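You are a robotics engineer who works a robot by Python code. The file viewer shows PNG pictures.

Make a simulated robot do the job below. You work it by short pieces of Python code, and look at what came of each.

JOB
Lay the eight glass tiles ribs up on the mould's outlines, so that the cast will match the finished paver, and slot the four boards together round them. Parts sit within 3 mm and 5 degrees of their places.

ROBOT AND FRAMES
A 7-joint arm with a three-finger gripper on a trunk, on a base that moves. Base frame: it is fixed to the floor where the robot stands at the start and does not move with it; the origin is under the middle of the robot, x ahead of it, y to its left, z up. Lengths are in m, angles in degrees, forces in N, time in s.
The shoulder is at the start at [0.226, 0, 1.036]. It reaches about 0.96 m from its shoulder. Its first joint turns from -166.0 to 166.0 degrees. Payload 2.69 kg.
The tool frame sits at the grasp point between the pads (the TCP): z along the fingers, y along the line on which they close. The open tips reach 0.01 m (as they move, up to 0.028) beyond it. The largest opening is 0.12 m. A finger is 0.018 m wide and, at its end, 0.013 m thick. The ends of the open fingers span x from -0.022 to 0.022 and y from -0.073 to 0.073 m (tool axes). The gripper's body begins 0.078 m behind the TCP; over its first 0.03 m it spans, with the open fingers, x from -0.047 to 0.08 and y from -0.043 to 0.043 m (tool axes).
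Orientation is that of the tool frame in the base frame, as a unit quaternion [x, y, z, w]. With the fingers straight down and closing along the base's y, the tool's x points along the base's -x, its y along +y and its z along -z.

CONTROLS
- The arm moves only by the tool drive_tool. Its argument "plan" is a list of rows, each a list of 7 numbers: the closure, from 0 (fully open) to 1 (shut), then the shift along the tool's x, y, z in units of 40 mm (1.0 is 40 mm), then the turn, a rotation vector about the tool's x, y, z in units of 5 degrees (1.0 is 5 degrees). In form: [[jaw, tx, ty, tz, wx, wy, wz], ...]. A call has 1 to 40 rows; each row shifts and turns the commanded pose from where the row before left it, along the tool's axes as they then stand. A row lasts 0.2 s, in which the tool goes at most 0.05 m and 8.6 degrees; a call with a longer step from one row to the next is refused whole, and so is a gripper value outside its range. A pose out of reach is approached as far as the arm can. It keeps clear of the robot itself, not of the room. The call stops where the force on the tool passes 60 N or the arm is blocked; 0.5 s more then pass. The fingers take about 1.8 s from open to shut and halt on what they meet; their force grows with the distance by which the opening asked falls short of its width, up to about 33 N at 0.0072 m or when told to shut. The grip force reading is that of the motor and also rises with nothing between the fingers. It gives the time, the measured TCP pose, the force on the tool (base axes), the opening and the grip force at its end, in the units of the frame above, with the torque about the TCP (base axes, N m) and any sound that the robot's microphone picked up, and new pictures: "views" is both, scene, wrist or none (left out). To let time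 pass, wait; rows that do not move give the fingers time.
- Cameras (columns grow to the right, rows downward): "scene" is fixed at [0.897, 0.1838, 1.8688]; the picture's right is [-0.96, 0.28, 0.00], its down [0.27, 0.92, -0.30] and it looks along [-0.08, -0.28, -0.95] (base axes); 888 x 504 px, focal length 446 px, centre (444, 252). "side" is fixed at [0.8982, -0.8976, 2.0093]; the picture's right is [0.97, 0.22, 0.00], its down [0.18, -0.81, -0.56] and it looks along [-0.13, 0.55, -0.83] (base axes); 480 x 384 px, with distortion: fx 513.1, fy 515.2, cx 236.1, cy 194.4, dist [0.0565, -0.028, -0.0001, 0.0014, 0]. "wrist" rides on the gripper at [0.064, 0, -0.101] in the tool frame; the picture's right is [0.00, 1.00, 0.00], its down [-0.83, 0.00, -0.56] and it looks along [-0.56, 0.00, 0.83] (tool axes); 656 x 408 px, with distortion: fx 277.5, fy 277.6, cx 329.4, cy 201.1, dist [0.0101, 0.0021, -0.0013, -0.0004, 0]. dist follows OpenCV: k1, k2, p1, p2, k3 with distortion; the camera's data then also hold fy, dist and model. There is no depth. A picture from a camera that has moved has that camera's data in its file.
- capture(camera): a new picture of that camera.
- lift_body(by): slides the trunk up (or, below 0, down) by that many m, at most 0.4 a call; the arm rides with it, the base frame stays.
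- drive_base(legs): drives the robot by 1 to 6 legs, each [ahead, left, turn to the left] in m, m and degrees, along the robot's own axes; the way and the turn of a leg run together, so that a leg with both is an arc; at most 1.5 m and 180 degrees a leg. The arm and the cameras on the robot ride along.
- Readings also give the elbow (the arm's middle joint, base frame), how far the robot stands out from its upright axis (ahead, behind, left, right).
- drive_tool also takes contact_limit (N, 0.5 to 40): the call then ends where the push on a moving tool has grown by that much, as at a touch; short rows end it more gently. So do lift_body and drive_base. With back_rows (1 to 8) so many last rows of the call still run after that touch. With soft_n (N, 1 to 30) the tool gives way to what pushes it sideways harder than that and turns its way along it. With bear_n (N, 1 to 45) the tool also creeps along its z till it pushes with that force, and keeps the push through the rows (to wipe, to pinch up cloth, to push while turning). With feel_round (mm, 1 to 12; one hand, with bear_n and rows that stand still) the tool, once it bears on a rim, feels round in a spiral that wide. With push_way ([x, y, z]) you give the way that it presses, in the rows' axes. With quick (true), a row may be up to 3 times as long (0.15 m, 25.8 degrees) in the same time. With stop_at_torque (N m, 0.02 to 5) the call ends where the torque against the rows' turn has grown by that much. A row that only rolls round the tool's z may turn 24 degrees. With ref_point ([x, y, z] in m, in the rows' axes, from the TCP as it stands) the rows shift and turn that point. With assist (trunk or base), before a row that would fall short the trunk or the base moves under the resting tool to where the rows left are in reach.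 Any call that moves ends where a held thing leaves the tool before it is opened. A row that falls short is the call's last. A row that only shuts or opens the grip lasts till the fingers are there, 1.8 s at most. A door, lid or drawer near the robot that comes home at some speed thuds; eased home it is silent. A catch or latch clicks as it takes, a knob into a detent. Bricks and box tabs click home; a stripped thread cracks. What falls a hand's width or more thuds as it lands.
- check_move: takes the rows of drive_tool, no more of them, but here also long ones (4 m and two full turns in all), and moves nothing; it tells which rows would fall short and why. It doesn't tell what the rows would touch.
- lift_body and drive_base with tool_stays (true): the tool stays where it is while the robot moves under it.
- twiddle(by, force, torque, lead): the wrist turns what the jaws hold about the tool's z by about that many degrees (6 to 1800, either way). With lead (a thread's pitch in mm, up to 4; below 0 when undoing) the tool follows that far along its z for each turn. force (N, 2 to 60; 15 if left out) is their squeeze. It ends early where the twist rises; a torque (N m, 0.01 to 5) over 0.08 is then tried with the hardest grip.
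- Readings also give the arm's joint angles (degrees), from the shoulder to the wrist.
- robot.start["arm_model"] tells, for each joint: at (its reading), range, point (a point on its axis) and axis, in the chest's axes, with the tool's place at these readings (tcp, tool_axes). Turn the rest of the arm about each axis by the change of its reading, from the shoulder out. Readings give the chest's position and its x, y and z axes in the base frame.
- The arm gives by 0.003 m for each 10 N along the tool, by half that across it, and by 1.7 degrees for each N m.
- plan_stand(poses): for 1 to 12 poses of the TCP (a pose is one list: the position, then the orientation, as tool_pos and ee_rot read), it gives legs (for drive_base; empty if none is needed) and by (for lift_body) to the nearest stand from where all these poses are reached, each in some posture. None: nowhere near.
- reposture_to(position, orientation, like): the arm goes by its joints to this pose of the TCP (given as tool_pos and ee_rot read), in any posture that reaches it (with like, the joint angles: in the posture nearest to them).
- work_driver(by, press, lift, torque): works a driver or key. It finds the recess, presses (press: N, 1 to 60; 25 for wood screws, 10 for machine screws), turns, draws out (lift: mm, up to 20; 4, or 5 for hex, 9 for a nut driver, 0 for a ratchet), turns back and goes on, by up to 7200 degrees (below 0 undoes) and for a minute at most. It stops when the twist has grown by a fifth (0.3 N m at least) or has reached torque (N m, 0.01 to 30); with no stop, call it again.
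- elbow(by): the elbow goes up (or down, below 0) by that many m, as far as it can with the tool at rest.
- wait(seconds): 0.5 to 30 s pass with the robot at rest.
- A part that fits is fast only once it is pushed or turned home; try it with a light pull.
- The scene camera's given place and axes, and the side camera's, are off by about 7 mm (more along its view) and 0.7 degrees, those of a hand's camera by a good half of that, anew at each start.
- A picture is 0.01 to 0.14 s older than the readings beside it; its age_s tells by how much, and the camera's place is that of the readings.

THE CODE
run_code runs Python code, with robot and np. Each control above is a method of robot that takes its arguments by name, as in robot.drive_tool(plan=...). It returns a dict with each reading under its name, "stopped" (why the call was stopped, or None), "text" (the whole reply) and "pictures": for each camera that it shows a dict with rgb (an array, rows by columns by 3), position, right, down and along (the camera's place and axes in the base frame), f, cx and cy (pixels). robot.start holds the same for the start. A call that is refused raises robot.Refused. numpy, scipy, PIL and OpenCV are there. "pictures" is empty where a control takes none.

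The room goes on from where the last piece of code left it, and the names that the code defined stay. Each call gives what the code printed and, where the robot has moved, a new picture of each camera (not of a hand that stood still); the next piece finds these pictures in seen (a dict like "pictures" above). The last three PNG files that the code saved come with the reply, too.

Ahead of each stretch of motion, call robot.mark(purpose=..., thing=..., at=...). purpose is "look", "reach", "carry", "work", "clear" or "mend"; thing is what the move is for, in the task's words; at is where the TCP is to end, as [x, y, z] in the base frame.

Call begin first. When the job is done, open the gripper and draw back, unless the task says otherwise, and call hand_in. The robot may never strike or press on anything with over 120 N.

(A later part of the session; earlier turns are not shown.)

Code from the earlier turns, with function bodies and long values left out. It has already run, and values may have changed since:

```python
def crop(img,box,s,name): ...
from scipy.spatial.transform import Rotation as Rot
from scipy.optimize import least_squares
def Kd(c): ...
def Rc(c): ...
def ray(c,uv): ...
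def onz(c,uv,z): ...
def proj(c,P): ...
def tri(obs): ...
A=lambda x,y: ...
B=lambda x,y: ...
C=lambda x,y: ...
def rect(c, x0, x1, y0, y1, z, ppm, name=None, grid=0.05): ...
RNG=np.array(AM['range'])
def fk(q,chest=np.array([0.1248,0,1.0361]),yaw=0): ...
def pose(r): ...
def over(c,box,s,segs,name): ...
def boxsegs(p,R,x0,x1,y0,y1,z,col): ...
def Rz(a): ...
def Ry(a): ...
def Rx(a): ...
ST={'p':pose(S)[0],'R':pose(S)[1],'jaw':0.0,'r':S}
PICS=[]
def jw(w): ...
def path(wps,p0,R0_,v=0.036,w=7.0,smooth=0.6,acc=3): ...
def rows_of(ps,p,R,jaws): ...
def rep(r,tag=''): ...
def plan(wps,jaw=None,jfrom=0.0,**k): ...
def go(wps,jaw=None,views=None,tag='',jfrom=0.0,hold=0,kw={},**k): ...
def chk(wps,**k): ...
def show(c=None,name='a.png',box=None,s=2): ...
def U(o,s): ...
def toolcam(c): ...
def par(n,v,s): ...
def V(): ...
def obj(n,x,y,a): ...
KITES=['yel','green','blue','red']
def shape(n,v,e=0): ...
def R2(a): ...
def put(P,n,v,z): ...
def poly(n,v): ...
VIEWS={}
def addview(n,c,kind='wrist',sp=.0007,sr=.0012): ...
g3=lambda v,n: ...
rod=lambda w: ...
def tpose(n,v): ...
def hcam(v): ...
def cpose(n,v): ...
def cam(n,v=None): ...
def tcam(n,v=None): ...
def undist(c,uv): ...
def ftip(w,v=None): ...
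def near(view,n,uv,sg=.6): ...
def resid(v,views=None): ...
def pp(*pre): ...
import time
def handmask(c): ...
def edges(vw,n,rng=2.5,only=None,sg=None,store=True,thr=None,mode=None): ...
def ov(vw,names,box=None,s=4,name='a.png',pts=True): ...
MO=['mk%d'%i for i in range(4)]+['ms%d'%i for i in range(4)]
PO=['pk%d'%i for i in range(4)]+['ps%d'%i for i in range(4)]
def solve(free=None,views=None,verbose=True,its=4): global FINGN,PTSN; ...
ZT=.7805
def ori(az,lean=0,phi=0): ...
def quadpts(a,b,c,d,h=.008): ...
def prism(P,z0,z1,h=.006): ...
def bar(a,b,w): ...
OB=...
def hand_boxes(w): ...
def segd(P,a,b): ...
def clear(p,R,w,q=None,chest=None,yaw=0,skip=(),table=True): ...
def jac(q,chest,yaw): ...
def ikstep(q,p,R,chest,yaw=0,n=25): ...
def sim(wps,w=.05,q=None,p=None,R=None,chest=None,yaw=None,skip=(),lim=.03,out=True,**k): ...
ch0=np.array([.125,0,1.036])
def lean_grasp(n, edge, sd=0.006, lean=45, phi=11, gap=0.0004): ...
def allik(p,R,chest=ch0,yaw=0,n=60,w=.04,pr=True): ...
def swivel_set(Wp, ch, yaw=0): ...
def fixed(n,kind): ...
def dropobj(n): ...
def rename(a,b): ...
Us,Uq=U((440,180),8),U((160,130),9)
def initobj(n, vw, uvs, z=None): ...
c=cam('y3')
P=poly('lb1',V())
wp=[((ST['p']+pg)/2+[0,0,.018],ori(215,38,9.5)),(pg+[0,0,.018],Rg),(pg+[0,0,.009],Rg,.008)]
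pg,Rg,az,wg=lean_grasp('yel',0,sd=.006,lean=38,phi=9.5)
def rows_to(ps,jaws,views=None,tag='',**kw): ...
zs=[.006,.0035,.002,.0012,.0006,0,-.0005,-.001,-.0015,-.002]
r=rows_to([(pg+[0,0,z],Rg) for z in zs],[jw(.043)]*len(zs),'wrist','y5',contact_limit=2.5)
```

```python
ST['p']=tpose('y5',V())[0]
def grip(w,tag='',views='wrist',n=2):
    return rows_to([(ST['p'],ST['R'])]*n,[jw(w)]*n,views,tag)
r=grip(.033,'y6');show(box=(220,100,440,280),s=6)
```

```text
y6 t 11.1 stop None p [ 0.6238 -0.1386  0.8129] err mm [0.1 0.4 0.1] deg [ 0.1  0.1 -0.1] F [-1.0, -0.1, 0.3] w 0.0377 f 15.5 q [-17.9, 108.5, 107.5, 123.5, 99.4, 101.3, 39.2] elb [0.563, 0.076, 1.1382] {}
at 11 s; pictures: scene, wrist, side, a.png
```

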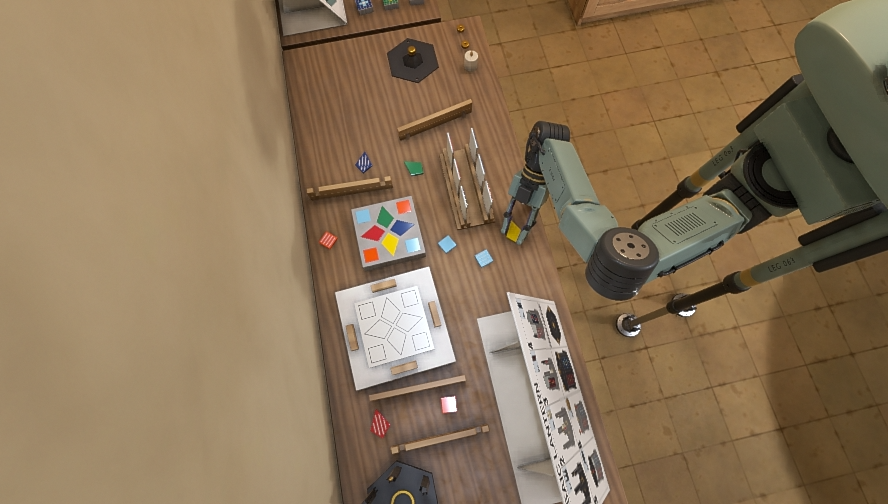

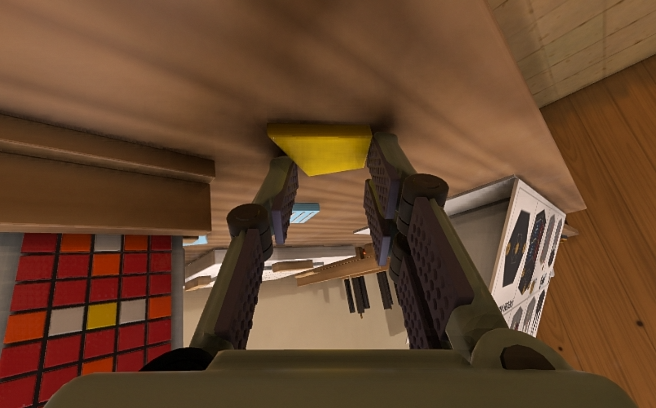

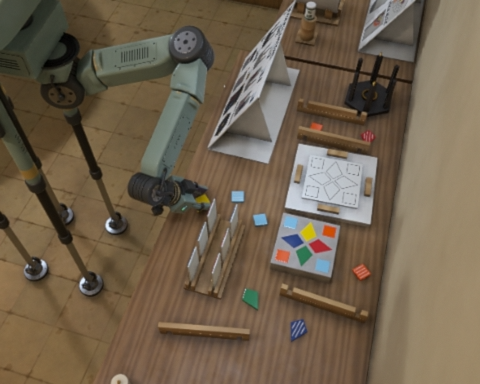

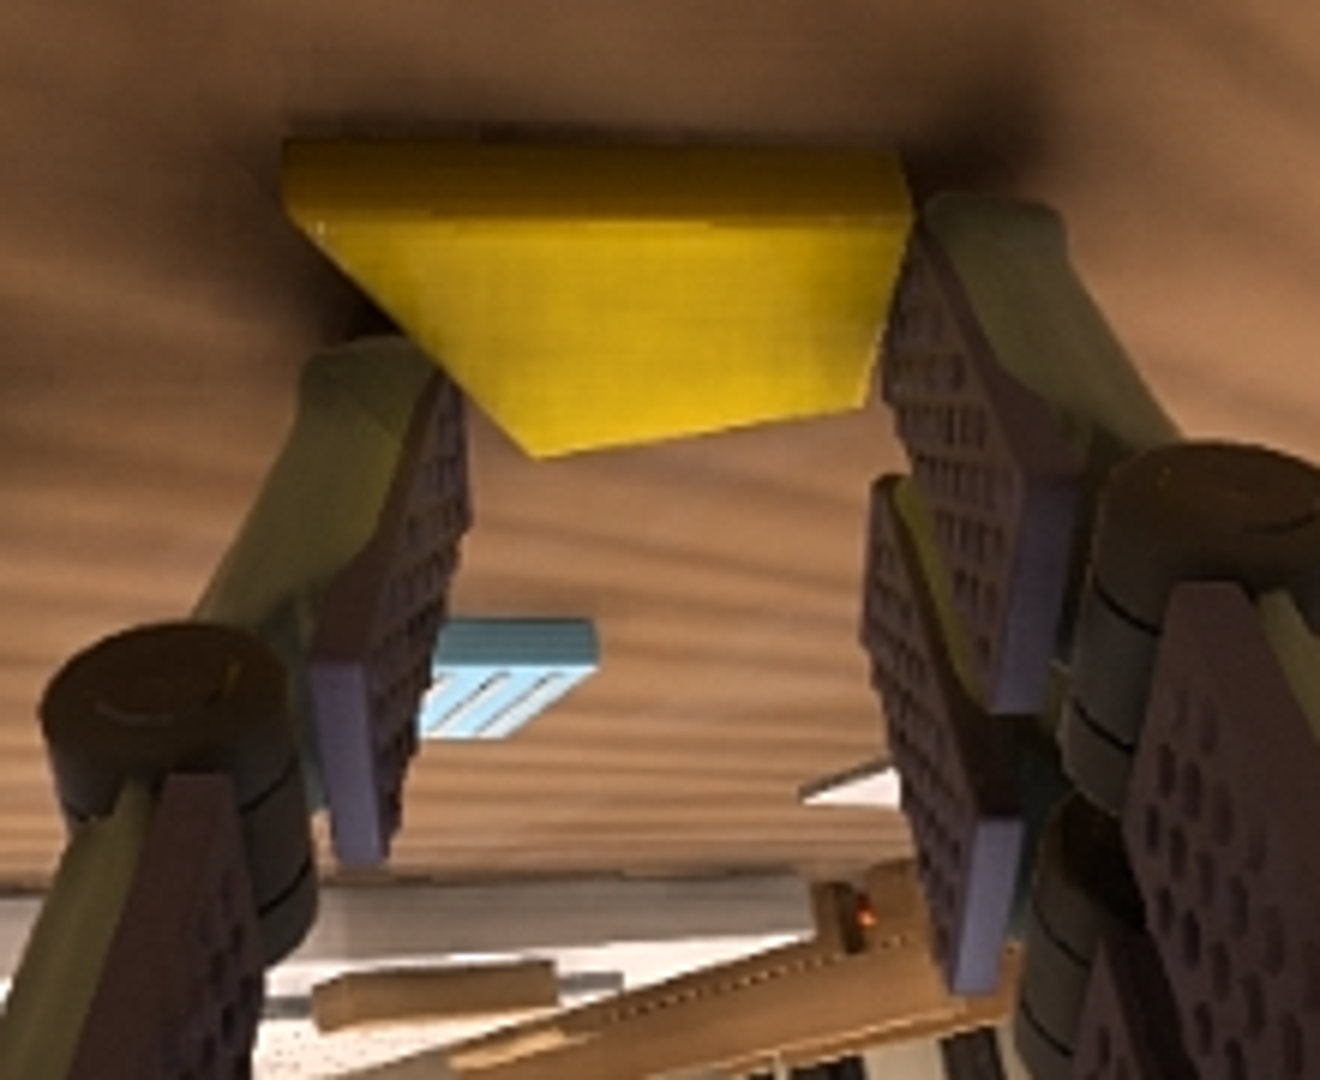

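```python
from scipy.optimize import minimize
from scipy.interpolate import CubicSpline
from scipy.spatial import cKDTree
def tree(skip=()): return cKDTree(np.vstack([P for k,P in OB.items() if k not in skip]))
TREE=tree()
HS=np.array([[0,-.026,.02,.012],[.012,.026,.02,.012],[-.012,.026,.02,.012],[0,-.028,-.015,.016],[0,.028,-.015,.026],[0,-.028,-.05,.016],[0,.028,-.05,.026],[0,-.022,-.1,.032],[0,.022,-.1,.032],[-.03,0,-.095,.025],[.065,0,-.105,.025],[0,0,-.15,.038],[0,0,-.19,.042],[0,0,-.235,.056],[.01,0,.04,.022]])
def spheres(q,ch,yaw):
    p,R,pts,_=fk(q,ch,yaw);C=[p+HS[:,:3]@R.T,np.linspace(pts[1],pts[3],5),np.linspace(pts[3],pts[5],7)[1:-1]]
    return p,R,np.vstack(C),np.r_[HS[:,3],.055,.055,.055,.055,.07,[.048]*5]
def jplan(qa,qb,ch,yaw=0,nv=2,marg=.03,wp=4.,init=None,zmax=.95):
    s=np.linspace(0,1,nv+2);ss=np.linspace(0,1,17)
    mk=lambda x:CubicSpline(s,np.vstack([qa,x.reshape(nv,7),qb]),bc_type='natural')
    def f(x):
        Q=mk(x)(ss);out=[np.radians(np.diff(Q,axis=0)*[1.5,1.5,1,1.5,.6,.8,.4]).ravel()];Ps=[];Rs=[]
        for i,q in enumerate(Q):
            p,R,C,r=spheres(q,ch,yaw);d=TREE.query(C)[0]-r;ot=np.where(C[:,0]+r>.556+.075*C[:,1],C[:,2]-r-ZT,np.maximum(C[:,2]-r-ZT,.556+.075*C[:,1]-C[:,0]-r))
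            out+= [40*np.maximum(0,marg-d),40*np.maximum(0,.015-ot),.1*np.maximum(0,np.maximum(RNG[:,0]+6-q,q-RNG[:,1]+6)),[10*max(0,p[2]-zmax)]];Ps.append(p);Rs.append(R)
        out.append(wp*np.diff(Ps,axis=0).ravel());out.append(.5*np.diff(Rs,axis=0).ravel())
        return np.concatenate(out)
    x0=np.linspace(qa,qb,nv+2)[1:-1].ravel() if init is None else np.ravel(init)
    r=least_squares(f,x0,x_scale=20.,max_nfev=30);return mk(r.x)
def jposes(cs,ch,yaw=0,n=12): return [fk(q,ch,yaw)[:2] for q in cs(np.linspace(0,1,n+1)[1:])]
qc=np.array(ST['r']['joint angles'])
pl,Rl=ST['p']+[0,.008,.035],ST['R']
qa,_=ikstep(qc,pl,Rl,ch0)
pf=np.array([.805,-.03,ZT+.034]);Rf=Rx(8)@ori(0,-72)
print(Rf.round(2))
qb,e=ikstep([-50,100,122,127,2,-70,60],pf+[0,0,.025],Rf,ch0);print(qa,qb,e)
t0=time.time();cs=jplan(qa,qb,ch0);print(time.time()-t0)
for q in cs(np.linspace(0,1,13)):
    p,R,C,rr=spheres(q,ch0,0);print(q.round(0),p.round(3),R[:,2].round(2),(TREE.query(C)[0]-rr).min().round(3))
wpf=[(pl,Rl,.02)]+jposes(cs,ch0)
sim(wpf,w=.04);chk(wpf)
```

```text
[[ 0.31  0.    0.95]
 [-0.13 -0.99  0.04]
 [ 0.94 -0.14 -0.31]]
[-20.8364 111.8672 103.0438 124.6334  95.9994 102.1919  41.7807] [-47.7    106.3407 121.5751 127.9345  -3.5099 -71.9896  66.7813] 9.250196903095634e-10
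5.603121042251587
[-21. 112. 103. 125.  96. 102.  42.] [ 0.624 -0.131  0.848] [ 0.38  0.5  -0.78] 0.032
[-28. 114.  97. 125.  88.  92.  40.] [ 0.619 -0.141  0.86 ] [ 0.28  0.33 -0.9 ] 0.031
[-36. 116.  92. 125.  81.  81.  39.] [ 0.613 -0.156  0.878] [ 0.2   0.13 -0.97] 0.03
[-43. 118.  88. 126.  74.  68.  38.] [ 0.607 -0.175  0.896] [ 0.15 -0.1  -0.98] 0.032
[-50. 118.  87. 128.  68.  54.  38.] [ 0.602 -0.194  0.91 ] [ 0.12 -0.34 -0.93] 0.036
[-56. 118.  89. 131.  62.  37.  38.] [ 0.6   -0.209  0.92 ] [ 0.13 -0.57 -0.81] 0.036
[-62. 116.  93. 135.  56.  19.  40.] [ 0.607 -0.217  0.934] [ 0.19 -0.76 -0.62] 0.034
[-66. 115.  98. 138.  50.   0.  43.] [ 0.628 -0.211  0.951] [ 0.34 -0.85 -0.4 ] 0.029
[-67. 113. 104. 140.  42. -17.  46.] [ 0.665 -0.187  0.961] [ 0.53 -0.82 -0.22] 0.033
[-65. 111. 109. 139.  33. -33.  50.] [ 0.711 -0.152  0.955] [ 0.73 -0.67 -0.13] 0.031
[-61. 109. 113. 136.  21. -47.  55.] [ 0.756 -0.111  0.929] [ 0.87 -0.47 -0.14] 0.039
[-55. 108. 118. 132.   9. -60.  61.] [ 0.789 -0.07   0.887] [ 0.95 -0.22 -0.21] 0.055
[-48. 106. 122. 128.  -4. -72.  67.] [ 0.805 -0.03   0.84 ] [ 0.95  0.04 -0.31] 0.02
n 33 err 0.4455 q [  6.   6.   0. 132. 164.  66.   2.] elb [ 0.3   -0.007  0.682] {'rack': (0.02, 0)}
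33 would fall short: row 30, 31, 32, 33 (row 30: joint 5 at its end (1 is at the shoulder); short by 0.026 m and 6.0 degrees; another posture of the arm reaches the last pose; with assist the robot looks for a place from which the rows are in reach)
at 11 s; pictures: scene, wrist, side
```

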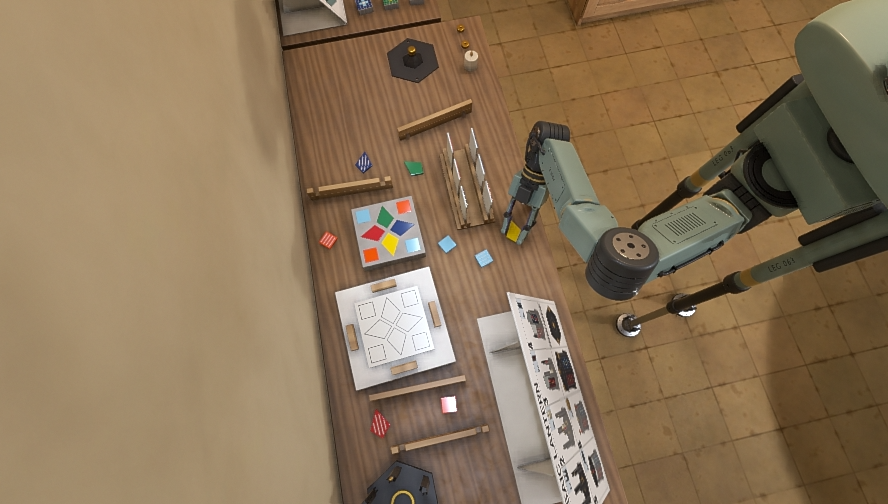

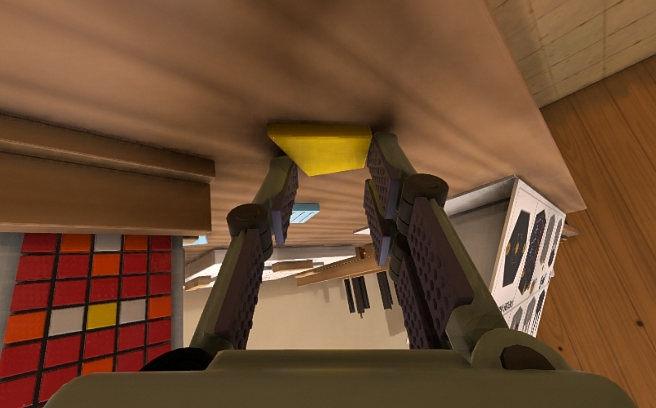

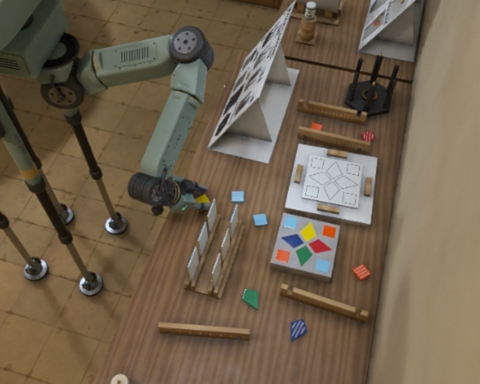

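```python
def lin(qa,qb,ch=ch0,yaw=0,n=9):
    for q in np.linspace(qa,qb,n):
        p,R,C,rr=spheres(q,ch,yaw);d=TREE.query(C)[0]-rr;print(q.round(0),p.round(3),R[:,2].round(2),d.min().round(3),d.argmin())
pl=np.array([.612,-.105,.87]);Rl=ori(215,10,9)
qa=sim([(ST['p']+[0,.003,.025],ST['R'],.015),(pl,Rl)],w=.04)[0]
pf2=np.array([.79,-.03,.875]);Rf2=Rx(8)@ori(-5,-62)
qb,e=ikstep([-50,108,122,127,2,-70,60],pf2,Rf2,ch0);lin(qa,qb)
robot.mark(purpose='carry',thing='yellow glass tile',at=pf.tolist())
r=go([(ST['p']+[0,.003,.025],ST['R'],.015),(pl,Rl)],views='wrist',tag='y7');show(box=(220,100,440,280),s=6)
```

```text
n 8 err 0.0000 q [-39. 107.  89. 122.  80.  95.  64.] elb [0.516 0.192 1.139] {'rack': (0.019, 0)}
[-39. 107.  89. 122.  80.  95.  64.] [ 0.61  -0.105  0.87 ] [ 0.05  0.23 -0.97] 0.055 5
[-41. 108.  92. 123.  67.  76.  64.] [ 0.568 -0.163  0.85 ] [-0.13 -0.07 -0.99] 0.063 7
[-42. 110.  96. 124.  55.  57.  65.] [ 0.542 -0.221  0.856] [-0.24 -0.37 -0.9 ] 0.072 7
[-44. 112.  99. 126.  42.  38.  66.] [ 0.547 -0.269  0.878] [-0.22 -0.64 -0.74] 0.069 7
[-45. 113. 102. 127.  29.  19.  67.] [ 0.587 -0.296  0.902] [-0.05 -0.82 -0.57] 0.041 3
[-47. 115. 106. 128.  16.  -0.  68.] [ 0.652 -0.287  0.916] [ 0.24 -0.86 -0.45] -0.015 14
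[-48. 117. 109. 129.   4. -19.  69.] [ 0.723 -0.237  0.913] [ 0.55 -0.72 -0.41] -0.013 14
[-50. 118. 113. 130.  -9. -38.  69.] [ 0.776 -0.147  0.896] [ 0.8  -0.42 -0.43] -0.0 4
[-51. 120. 116. 131. -22. -57.  70.] [ 0.79  -0.03   0.875] [ 0.88 -0.01 -0.48] 0.035 7
y7 t 13.0 stop None p [ 0.6115 -0.105   0.8706] err mm [-0.5 -0.   0.6] deg [-0.1 -0.2 -0.3] F [0.3, -0.3, 0.1] w 0.0377 f 16.2 q [-39.5, 106.6, 88.8, 122.3, 80.3, 94.5, 63.8] elb [0.5156, 0.1881, 1.1406] {}
at 13 s; pictures: scene, wrist, side, a.png
```

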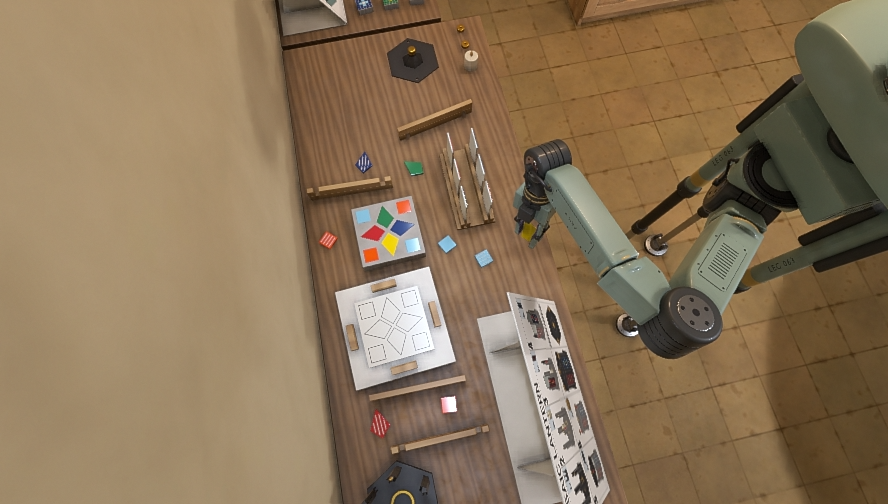

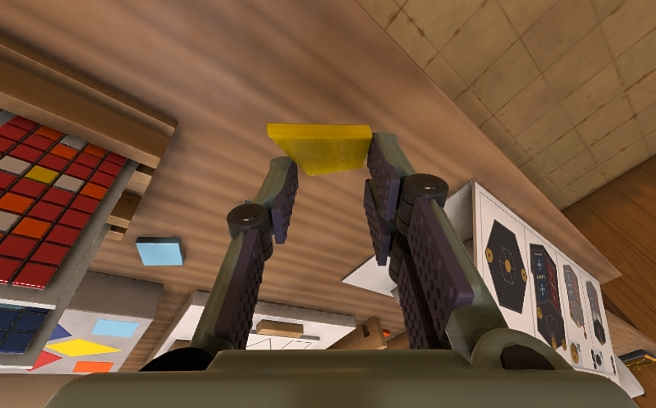

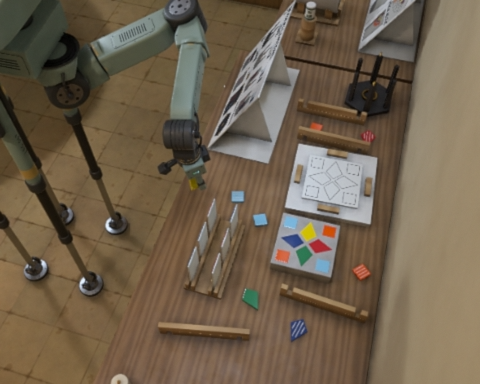

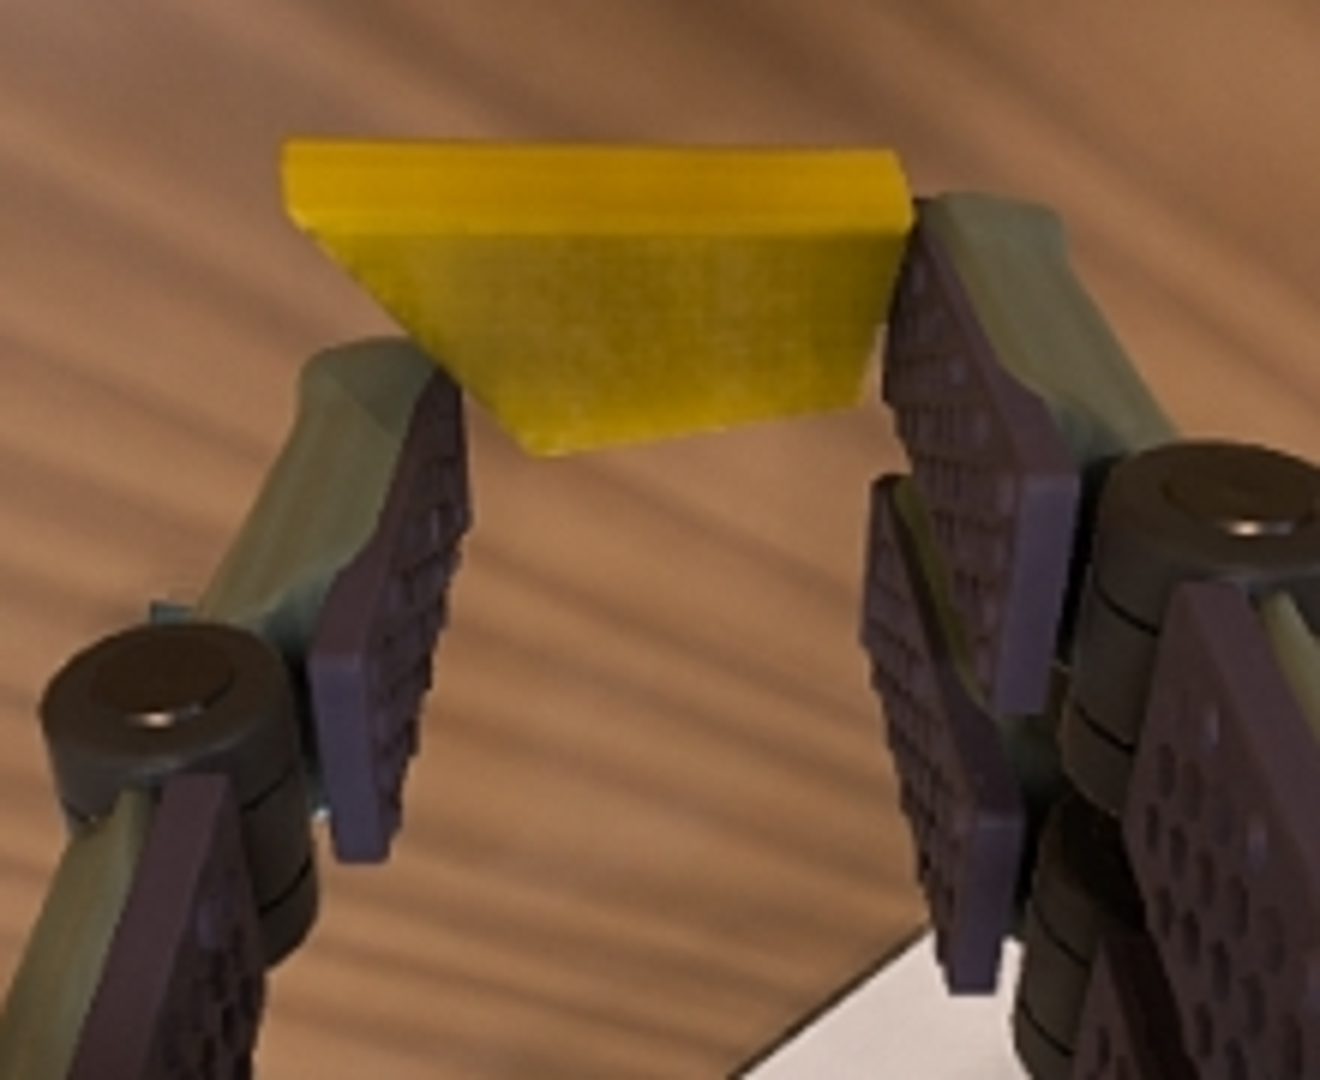

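```python
qa=np.array(ST['r']['joint angles'])
qb,e=ikstep([-50,104,120,127,2,-70,60],pf+[0,0,.025],Rf,ch0)
cs=jplan(qa,qb,ch0,wp=14.,zmax=.90,marg=.035)
Q=cs(np.linspace(0,1,15))
for q in Q:
    p,R,C,rr=spheres(q,ch0,0);print(q.round(0),p.round(3),R[:,2].round(2),(TREE.query(C)[0]-rr).min().round(3))
wpf=[fk(q,ch0)[:2] for q in Q[1:]]
sim(wpf,w=.04);chk(wpf)
k=int(np.argmax(Q[:,5]<25));sim(wpf[:k-1],w=.04)
```

```text
[-40. 107.  89. 122.  80.  94.  64.] [ 0.611 -0.105  0.871] [ 0.06  0.22 -0.97] 0.055
[-46. 109.  91. 121.  75.  82.  65.] [ 0.618 -0.101  0.861] [-0.    0.06 -1.  ] 0.056
[-51. 112.  94. 121.  69.  70.  66.] [ 0.631 -0.099  0.858] [-0.01 -0.12 -0.99] 0.056
[-56. 114.  96. 120.  64.  58.  67.] [ 0.648 -0.097  0.86 ] [ 0.03 -0.29 -0.96] 0.043
[-61. 116.  99. 121.  58.  45.  68.] [ 0.667 -0.096  0.862] [ 0.12 -0.44 -0.89] 0.038
[-64. 117. 103. 123.  53.  31.  69.] [ 0.683 -0.097  0.864] [ 0.22 -0.56 -0.8 ] 0.036
[-65. 118. 108. 125.  48.  17.  69.] [ 0.694 -0.099  0.864] [ 0.34 -0.63 -0.7 ] 0.035
[-66. 118. 112. 128.  43.   3.  70.] [ 0.703 -0.101  0.863] [ 0.46 -0.67 -0.59] 0.035
[-65. 118. 116. 131.  38. -11.  71.] [ 0.713 -0.099  0.863] [ 0.58 -0.66 -0.49] 0.035
[-63. 117. 120. 134.  32. -24.  71.] [ 0.725 -0.092  0.862] [ 0.69 -0.6  -0.4 ] 0.036
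[-61. 116. 122. 134.  26. -35.  71.] [ 0.741 -0.08   0.862] [ 0.79 -0.5  -0.34] 0.035
[-58. 114. 123. 134.  19. -46.  70.] [ 0.76  -0.067  0.86 ] [ 0.87 -0.38 -0.31] 0.034
[-55. 112. 123. 132.  12. -55.  69.] [ 0.779 -0.053  0.857] [ 0.93 -0.25 -0.29] 0.036
[-51. 109. 123. 130.   4. -64.  67.] [ 0.795 -0.041  0.85 ] [ 0.95 -0.1  -0.29] 0.034
[-47. 107. 122. 128.  -4. -72.  66.] [ 0.805 -0.03   0.839] [ 0.95  0.04 -0.31] 0.02
n 26 err 0.4201 q [-67.  52.  95. 131. 164.  67. -53.] elb [0.37  0.245 0.811] {'sign': (0.029, 18)}
26 would fall short: row 23, 24, 25, 26 (row 23: joint 5 at its end (1 is at the shoulder); short by 0.013 m and 6.0 degrees; another posture of the arm reaches the last pose; with assist the robot looks for a place from which the rows are in reach)
n 11 err 0.0000 q [-66.  82.  83. 123.  85.  64.  51.] elb [0.406 0.312 0.993] {}
at 13 s; pictures: scene, wrist, side
```

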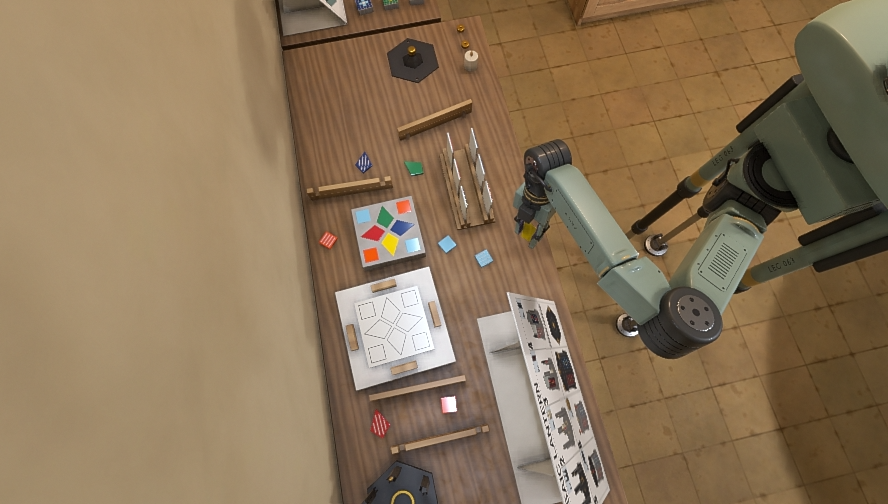

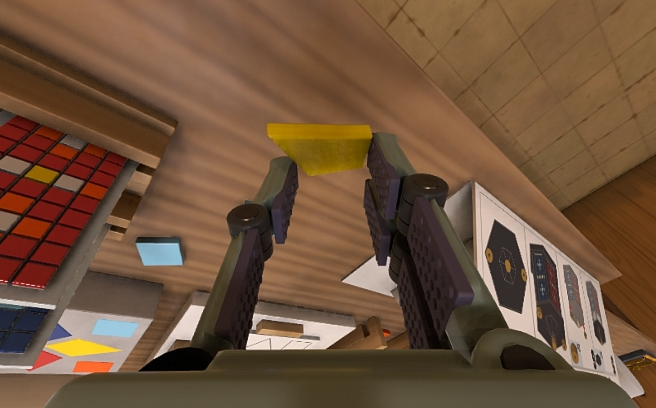

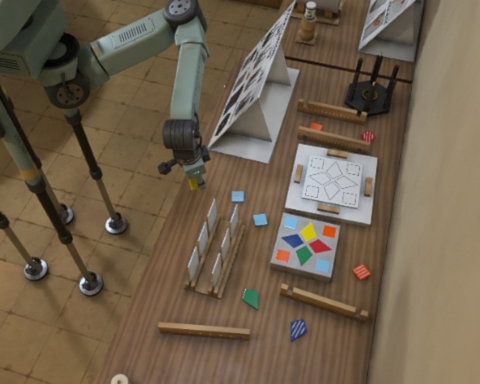

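```python
for k in[8,9,10]: print(k);lin(qa,Q[k])
qh=np.array([-67,119,116,130,35,-20,70.]);print('h');lin(qa,qh)
p,R=fk(qh,ch0)[:2];sim([fk(Q[12],ch0)[:2],(pf+[0,0,.02],Rf),(pf,Rf,.01)],q=qh,p=p,R=R,w=.04)
```

```text
8
[-40. 107.  89. 122.  80.  94.  64.] [ 0.611 -0.105  0.871] [ 0.06  0.22 -0.97] 0.055 5
[-43. 108.  92. 123.  75.  81.  65.] [ 0.596 -0.124  0.847] [-0.03  0.05 -1.  ] 0.053 0
[-46. 109.  96. 125.  70.  68.  66.] [ 0.586 -0.143  0.832] [-0.08 -0.14 -0.99] 0.052 7
[-49. 111.  99. 126.  64.  55.  66.] [ 0.584 -0.161  0.827] [-0.1  -0.32 -0.94] 0.05 7
[-52. 112. 103. 127.  59.  42.  67.] [ 0.593 -0.174  0.828] [-0.06 -0.49 -0.87] 0.039 0
[-55. 114. 106. 128.  54.  29.  68.] [ 0.613 -0.178  0.834] [ 0.04 -0.63 -0.78] 0.022 0
[-59. 115. 109. 129.  48.  15.  69.] [ 0.642 -0.169  0.843] [ 0.19 -0.71 -0.68] -0.005 0
[-62. 117. 113. 130.  43.   2.  70.] [ 0.677 -0.143  0.853] [ 0.38 -0.72 -0.58] -0.013 14
[-65. 118. 116. 131.  38. -11.  71.] [ 0.713 -0.099  0.863] [ 0.58 -0.66 -0.49] 0.035 11
9
[-40. 107.  89. 122.  80.  94.  64.] [ 0.611 -0.105  0.871] [ 0.06  0.22 -0.97] 0.055 5
[-42. 108.  93. 124.  74.  80.  65.] [ 0.591 -0.131  0.844] [-0.04  0.02 -1.  ] 0.053 0
[-45. 109.  97. 125.  68.  65.  66.] [ 0.578 -0.157  0.829] [-0.11 -0.19 -0.98] 0.052 7
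[-48. 111. 100. 127.  62.  50.  67.] [ 0.575 -0.18   0.824] [-0.12 -0.4  -0.91] 0.05 7
[-51. 112. 104. 128.  56.  35.  67.] [ 0.586 -0.197  0.828] [-0.06 -0.58 -0.82] 0.044 0
[-54. 113. 108. 129.  50.  21.  68.] [ 0.611 -0.2    0.837] [ 0.07 -0.71 -0.7 ] 0.024 0
[-57. 114. 112. 131.  44.   6.  69.] [ 0.647 -0.186  0.847] [ 0.26 -0.76 -0.59] -0.01 0
[-60. 116. 116. 132.  38.  -9.  70.] [ 0.687 -0.15   0.856] [ 0.48 -0.73 -0.49] -0.006 1
[-63. 117. 120. 134.  32. -24.  71.] [ 0.725 -0.092  0.862] [ 0.69 -0.6  -0.4 ] 0.036 11
10
[-40. 107.  89. 122.  80.  94.  64.] [ 0.611 -0.105  0.871] [ 0.06  0.22 -0.97] 0.055 5
[-42. 108.  93. 124.  73.  78.  65.] [ 0.587 -0.138  0.841] [-0.05 -0.   -1.  ] 0.054 7
[-45. 109.  97. 125.  67.  62.  66.] [ 0.571 -0.172  0.827] [-0.13 -0.24 -0.96] 0.053 7
[-48. 110. 101. 127.  60.  46.  66.] [ 0.568 -0.201  0.826] [-0.13 -0.46 -0.88] 0.05 7
[-50. 111. 105. 128.  53.  30.  67.] [ 0.583 -0.22   0.833] [-0.05 -0.65 -0.76] 0.042 7
[-53. 112. 109. 130.  46.  13.  68.] [ 0.615 -0.222  0.844] [ 0.11 -0.77 -0.63] 0.02 3
[-56. 113. 114. 131.  39.  -3.  69.] [ 0.659 -0.201  0.854] [ 0.33 -0.79 -0.51] -0.018 14
[-58. 115. 118. 133.  33. -19.  70.] [ 0.704 -0.154  0.86 ] [ 0.58 -0.7  -0.41] -0.013 14
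[-61. 116. 122. 134.  26. -35.  71.] [ 0.741 -0.08   0.862] [ 0.79 -0.5  -0.34] 0.035 11
h
[-40. 107.  89. 122.  80.  94.  64.] [ 0.611 -0.105  0.871] [ 0.06  0.22 -0.97] 0.055 5
[-43. 108.  92. 123.  75.  80.  65.] [ 0.598 -0.127  0.848] [-0.03  0.03 -1.  ] 0.051 0
[-46. 110.  96. 124.  69.  66.  65.] [ 0.591 -0.149  0.836] [-0.07 -0.18 -0.98] 0.047 0
[-50. 111.  99. 125.  63.  52.  66.] [ 0.595 -0.168  0.834] [-0.07 -0.38 -0.92] 0.04 0
[-53. 113. 102. 126.  58.  37.  67.] [ 0.611 -0.18   0.839] [ 0.   -0.55 -0.83] 0.026 3
[-57. 114. 106. 127.  52.  23.  68.] [ 0.64  -0.179  0.851] [ 0.13 -0.68 -0.72] -0.001 0
[-60. 116. 109. 128.  46.   9.  68.] [ 0.677 -0.16   0.865] [ 0.32 -0.73 -0.61] -0.018 14
[-64. 117. 113. 129.  41.  -6.  69.] [ 0.718 -0.121  0.88 ] [ 0.53 -0.69 -0.49] 0.013 14
[-67. 119. 116. 130.  35. -20.  70.] [ 0.754 -0.06   0.894] [ 0.73 -0.57 -0.38] 0.011 11
n 12 err 0.0000 q [-46. 104. 125. 127.  -1. -73.  64.] elb [0.494 0.234 1.106] {'sign': (0.009, 0), 'mould': (0.029, 11), 'tab-body': (0.007, 11)}
at 13 s; pictures: none, as the robot has not moved
```

```python
def hopcost(qa,qb,marg=.035,n=11):
    out=[]
    for q in np.linspace(qa,qb,n)[1:]:
        p,R,C,r=spheres(q,ch0,0);d=TREE.query(C)[0]-r;out+=[60*np.maximum(0,marg-d),60*np.maximum(0,.02-(C[:,2]-r-ZT))]
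    return np.concatenate(out)
def f(x):
    p,R=fk(x,ch0)[:2];out=[hopcost(qa,x),[.3*max(0,x[5]+30)],.1*np.maximum(0,np.maximum(RNG[:,0]+4-x,x-RNG[:,1]+4)),np.radians(x-qa)*.3,np.radians(x-qb)*.5,3*(p-pf)]
    for s in np.linspace(.15,.7,5):
        q=x+(qb-x)*s;p,R,C,r=spheres(q,ch0,0);out.append(60*np.maximum(0,.03-(TREE.query(C)[0]-r)))
    return np.concatenate(out)
for x0 in[Q[10],Q[10]+[-8,0,-12,8,0,0,0]]:
    r_=least_squares(f,x0,x_scale=10.,max_nfev=60);qh=r_.x;print(r_.cost);lin(qa,qh)
    p,R=fk(qh,ch0)[:2];sim([(pf+[-.01,0,.03],Rf),(pf,Rf,.01)],q=qh,p=p,R=R,w=.04)
```

```text
1.148585780370629
[-40. 107.  89. 122.  80.  94.  64.] [ 0.611 -0.105  0.871] [ 0.06  0.22 -0.97] 0.055 5
[-43. 108.  91. 126.  65.  79.  65.] [ 0.546 -0.145  0.856] [-0.18 -0.03 -0.98] 0.083 7
[-46. 110.  93. 129.  49.  63.  65.] [ 0.493 -0.189  0.867] [-0.35 -0.29 -0.89] 0.112 7
[-50. 112.  95. 133.  34.  48.  66.] [ 0.467 -0.23   0.894] [-0.41 -0.55 -0.73] 0.131 7
[-53. 114.  97. 136.  19.  32.  67.] [ 0.474 -0.261  0.921] [-0.32 -0.76 -0.56] 0.134 7
[-57. 116.  98. 140.   3.  17.  68.] [ 0.508 -0.271  0.935] [-0.11 -0.88 -0.46] 0.122 3
[-60. 117. 100. 143. -12.   1.  69.] [ 0.555 -0.251  0.925] [ 0.16 -0.87 -0.46] 0.079 0
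[-63. 119. 102. 146. -28. -14.  70.] [ 0.592 -0.199  0.892] [ 0.39 -0.72 -0.57] 0.037 14
[-67. 121. 104. 150. -43. -30.  71.] [ 0.598 -0.121  0.845] [ 0.5  -0.46 -0.73] 0.033 14
n 13 err 0.0564 q [-46. 105. 125. 127.  -1. -73.  64.] elb [0.495 0.233 1.107] {'mould': (0.029, 12), 'tab-body': (0.007, 12)}
0.5636209842856656
[-40. 107.  89. 122.  80.  94.  64.] [ 0.611 -0.105  0.871] [ 0.06  0.22 -0.97] 0.055 5
[-43. 107.  90. 123.  68.  78.  64.] [ 0.573 -0.151  0.857] [-0.12 -0.06 -0.99] 0.065 7
[-46. 108.  92. 124.  55.  62.  65.] [ 0.551 -0.199  0.868] [-0.24 -0.35 -0.9 ] 0.072 7
[-49. 108.  94. 125.  43.  46.  65.] [ 0.554 -0.241  0.897] [-0.23 -0.62 -0.75] 0.075 5
[-52. 109.  95. 125.  31.  30.  65.] [ 0.586 -0.266  0.931] [-0.1  -0.82 -0.56] 0.052 0
[-55. 110.  97. 126.  18.  14.  66.] [ 0.642 -0.263  0.96 ] [ 0.14 -0.9  -0.4 ] 0.032 14
[-58. 110.  99. 127.   6.  -2.  66.] [ 0.708 -0.228  0.972] [ 0.43 -0.85 -0.31] 0.043 2
[-61. 111. 100. 128.  -7. -18.  67.] [ 0.767 -0.16   0.964] [ 0.69 -0.65 -0.31] 0.04 2
[-64. 112. 102. 129. -19. -34.  67.] [ 0.8   -0.067  0.937] [ 0.85 -0.35 -0.39] 0.035 7
n 10 err 0.0000 q [-49. 100. 122. 127.   1. -73.  70.] elb [0.486 0.25  1.081] {'mould': (0.029, 9), 'tab-body': (0.007, 9)}
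at 13 s; pictures: none, as the robot has not moved
```

```python
qh1=Q[4]+[-1,0,0,0,0,0,0];qh2=Q[9]+[0,0,-1,0,0,0,0]
lin(qa,qh1,n=5);lin(qh1,qh2,n=7)
def hop(q,tag='',ch=None,yaw=None):
    r=ST['r'];p,R=fk(q,ch if ch is not None else ch0,yaw or 0)[:2]
    r=robot.reposture_to(position=p.tolist(),orientation=Rot.from_matrix(R).as_quat().tolist(),like=[float(x) for x in q]);ST['p'],ST['R']=p,R;rep(r,tag);print(r['text'][-300:] if r['stopped'] else '');return r
r=hop(qh1,'y8')
```

```text
[-40. 107.  89. 122.  80.  94.  64.] [ 0.611 -0.105  0.871] [ 0.06  0.22 -0.97] 0.055 5
[-45. 109.  91. 122.  75.  82.  65.] [ 0.613 -0.106  0.857] [-0.01  0.05 -1.  ] 0.056 5
[-51. 111.  94. 122.  69.  70.  66.] [ 0.622 -0.106  0.851] [-0.02 -0.13 -0.99] 0.05 0
[-56. 114.  97. 121.  64.  57.  67.] [ 0.64  -0.102  0.853] [ 0.02 -0.3  -0.95] 0.041 14
[-62. 116.  99. 121.  58.  45.  68.] [ 0.668 -0.088  0.862] [ 0.12 -0.44 -0.89] 0.045 14
[-62. 116.  99. 121.  58.  45.  68.] [ 0.668 -0.088  0.862] [ 0.12 -0.44 -0.89] 0.045 14
[-62. 116. 103. 123.  54.  33.  68.] [ 0.67  -0.112  0.86 ] [ 0.17 -0.56 -0.81] 0.02 14
[-62. 116. 106. 125.  50.  22.  69.] [ 0.676 -0.129  0.861] [ 0.25 -0.65 -0.72] 0.001 14
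[-62. 116. 109. 127.  45.  10.  69.] [ 0.686 -0.136  0.864] [ 0.34 -0.7  -0.63] -0.004 14
[-63. 117. 112. 129.  41.  -1.  70.] [ 0.699 -0.133  0.868] [ 0.45 -0.71 -0.54] 0.007 14
[-63. 117. 115. 131.  36. -12.  71.] [ 0.713 -0.12   0.87 ] [ 0.57 -0.68 -0.46] 0.014 14
[-63. 117. 119. 134.  32. -24.  71.] [ 0.726 -0.097  0.87 ] [ 0.69 -0.61 -0.39] 0.04 11
y8 t 14.8 stop None p [ 0.6689 -0.0879  0.8629] err mm [0.5 0.2 0.6] deg [-0.1 -0.1  0. ] F [0.1, -0.2, -1.7] w 0.0377 f 15.9 q [-62.2, 114.0, 97.9, 121.2, 60.4, 46.2, 66.0] elb [0.4111, 0.2775, 1.1771] {}
at 15 s; pictures: scene, wrist, side
```

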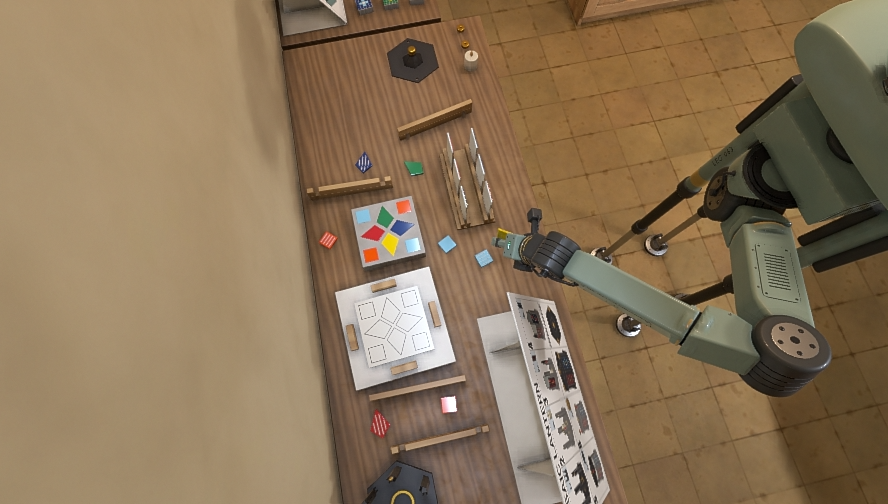

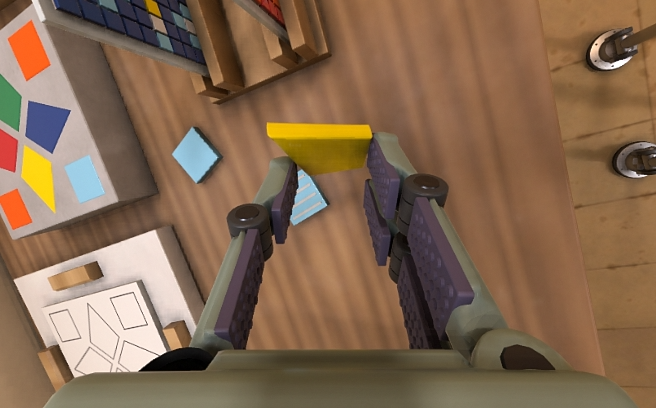

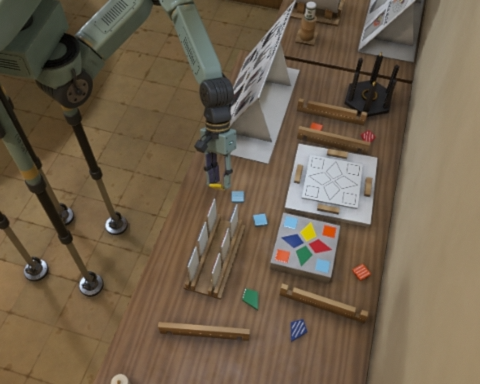

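```python
def snap(tag):
    r=robot.capture(camera='wrist');c=r['pictures']['wrist'];rr=ST['r'];p,R=pose(rr)
    PICS.append(dict(c,tp=p,tR=R,cp=ST['p'].copy(),cR=ST['R'].copy(),w=rr['gripper_width'],tag=tag));addview(tag,PICS[-1])
def fit(vw,names,free=(),r0=3,verbose=False,**k):
    for rng in[r0,1.5]:
        n=[edges(vw,a,rng,**k) for a in names];solve([vw]+list(free),views=None if free else [vw],verbose=False)
    print(vw,dict(zip(names,n)),'pose-cmd mm',((tpose(vw,V())[0]-VIEWS[vw]['cp'])*1e3).round(1))
snap('y8');fit('y8',['lb2','ms2','ms1','mk2','mk3','ms3']+PO)
addview('y7',[c for c in PICS if c['tag']=='y7'][0]);fit('y7',['lb2','ps1','pk1','ps0'])
ov('y8',['lb2','lb1','base','pad','paver']+MO+PO,box=(0,0,400,400),s=3)
qa=np.array(ST['r']['joint angles'])
def f(x):
    p,R=fk(x,ch0)[:2];out=[hopcost(qa,x,.032),[.3*max(0,x[5]+22)],.3*np.maximum(0,np.maximum(RNG[:,0]+4-x,x-RNG[:,1]+4)),np.radians(x-qa)*.4,np.radians(x-qb)*.5,3*(p-pf)]
    return np.concatenate(out)
for x0 in[Q[9],Q[9]+[-8,0,-5,8,-30,0,0],Q[9]+[-8,0,-12,0,0,0,0]]:
    r_=least_squares(f,x0,x_scale=10.,max_nfev=60);qh=r_.x;print(r_.cost);lin(qa,qh,n=7)
    p,R=fk(qh,ch0)[:2];sim([(pf+[-.01,0,.03],Rf),(pf,Rf,.01)],q=qh,p=p,R=R,w=.04);globals().setdefault('QH',[]).append(qh)
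```

```text
y8 {'lb2': 47, 'ms2': 36, 'ms1': 0, 'mk2': 15, 'mk3': 43, 'ms3': 32, 'pk0': 20, 'pk1': 48, 'pk2': 49, 'pk3': 23, 'ps0': 30, 'ps1': 45, 'ps2': 47, 'ps3': 0} pose-cmd mm [0.3 0.8 1.8]
y7 {'lb2': 41, 'ps1': 37, 'pk1': 47, 'ps0': 12} pose-cmd mm [0.1 0.2 1. ]
0.5167910729714543
[-62. 114.  98. 121.  60.  46.  66.] [ 0.668 -0.088  0.864] [ 0.13 -0.44 -0.89] 0.046 14
[-63. 115. 101. 123.  61.  35.  65.] [ 0.68  -0.097  0.86 ] [ 0.22 -0.52 -0.83] 0.035 14
[-64. 116. 105. 125.  62.  23.  65.] [ 0.691 -0.103  0.86 ] [ 0.31 -0.59 -0.75] 0.031 14
[-65. 117. 108. 127.  62.  12.  64.] [ 0.701 -0.105  0.865] [ 0.4  -0.64 -0.66] 0.033 14
[-66. 118. 111. 129.  63.   1.  64.] [ 0.709 -0.103  0.873] [ 0.49 -0.67 -0.55] 0.031 14
[-67. 119. 115. 131.  64. -11.  63.] [ 0.714 -0.097  0.885] [ 0.57 -0.69 -0.44] 0.033 11
[-68. 120. 118. 133.  65. -22.  63.] [ 0.716 -0.086  0.901] [ 0.64 -0.7  -0.32] 0.031 9
n 16 err 0.0000 q [-45. 106. 126. 126.  -1. -73.  62.] elb [0.495 0.226 1.115] {'sign': (0.013, 1), 'mould': (0.029, 15), 'tab-body': (0.007, 15)}
0.49001180693363283
[-62. 114.  98. 121.  60.  46.  66.] [ 0.668 -0.088  0.864] [ 0.13 -0.44 -0.89] 0.046 14
[-65. 115. 101. 125.  57.  35.  66.] [ 0.663 -0.096  0.861] [ 0.19 -0.55 -0.82] 0.035 14
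[-68. 116. 104. 128.  54.  23.  66.] [ 0.661 -0.099  0.863] [ 0.27 -0.62 -0.73] 0.031 14
[-71. 117. 107. 132.  50.  12.  66.] [ 0.662 -0.095  0.867] [ 0.37 -0.67 -0.64] 0.033 14
[-74. 118. 110. 136.  47.   1.  66.] [ 0.665 -0.084  0.874] [ 0.48 -0.68 -0.55] 0.04 9
[-78. 119. 112. 139.  44. -11.  66.] [ 0.668 -0.064  0.881] [ 0.61 -0.64 -0.46] 0.033 9
[-81. 120. 115. 143.  41. -22.  66.] [ 0.669 -0.035  0.888] [ 0.73 -0.56 -0.39] 0.032 7
n 13 err 0.0000 q [-45. 107. 127. 126.  -1. -73.  62.] elb [0.496 0.225 1.118] {'sign': (0.008, 2), 'mould': (0.029, 12), 'tab-body': (0.007, 12)}
0.5167153676604697
[-62. 114.  98. 121.  60.  46.  66.] [ 0.668 -0.088  0.864] [ 0.13 -0.44 -0.89] 0.046 14
[-63. 115. 101. 123.  61.  35.  65.] [ 0.68  -0.097  0.86 ] [ 0.22 -0.52 -0.83] 0.035 14
[-64. 116. 105. 125.  62.  23.  64.] [ 0.691 -0.103  0.86 ] [ 0.31 -0.59 -0.75] 0.031 14
[-65. 117. 108. 127.  62.  12.  63.] [ 0.701 -0.105  0.865] [ 0.4  -0.64 -0.66] 0.033 14
[-66. 118. 111. 129.  63.   1.  62.] [ 0.708 -0.103  0.873] [ 0.49 -0.67 -0.55] 0.031 14
[-67. 119. 115. 131.  64. -11.  61.] [ 0.714 -0.097  0.885] [ 0.57 -0.69 -0.44] 0.033 11
[-68. 120. 118. 133.  65. -22.  60.] [ 0.716 -0.086  0.901] [ 0.64 -0.7  -0.32] 0.031 9
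n 15 err 0.0000 q [-44. 107. 127. 126.  -1. -73.  61.] elb [0.497 0.221 1.122] {'sign': (0.013, 1), 'mould': (0.029, 14), 'tab-body': (0.007, 14)}
at 15 s; pictures: a.png
```

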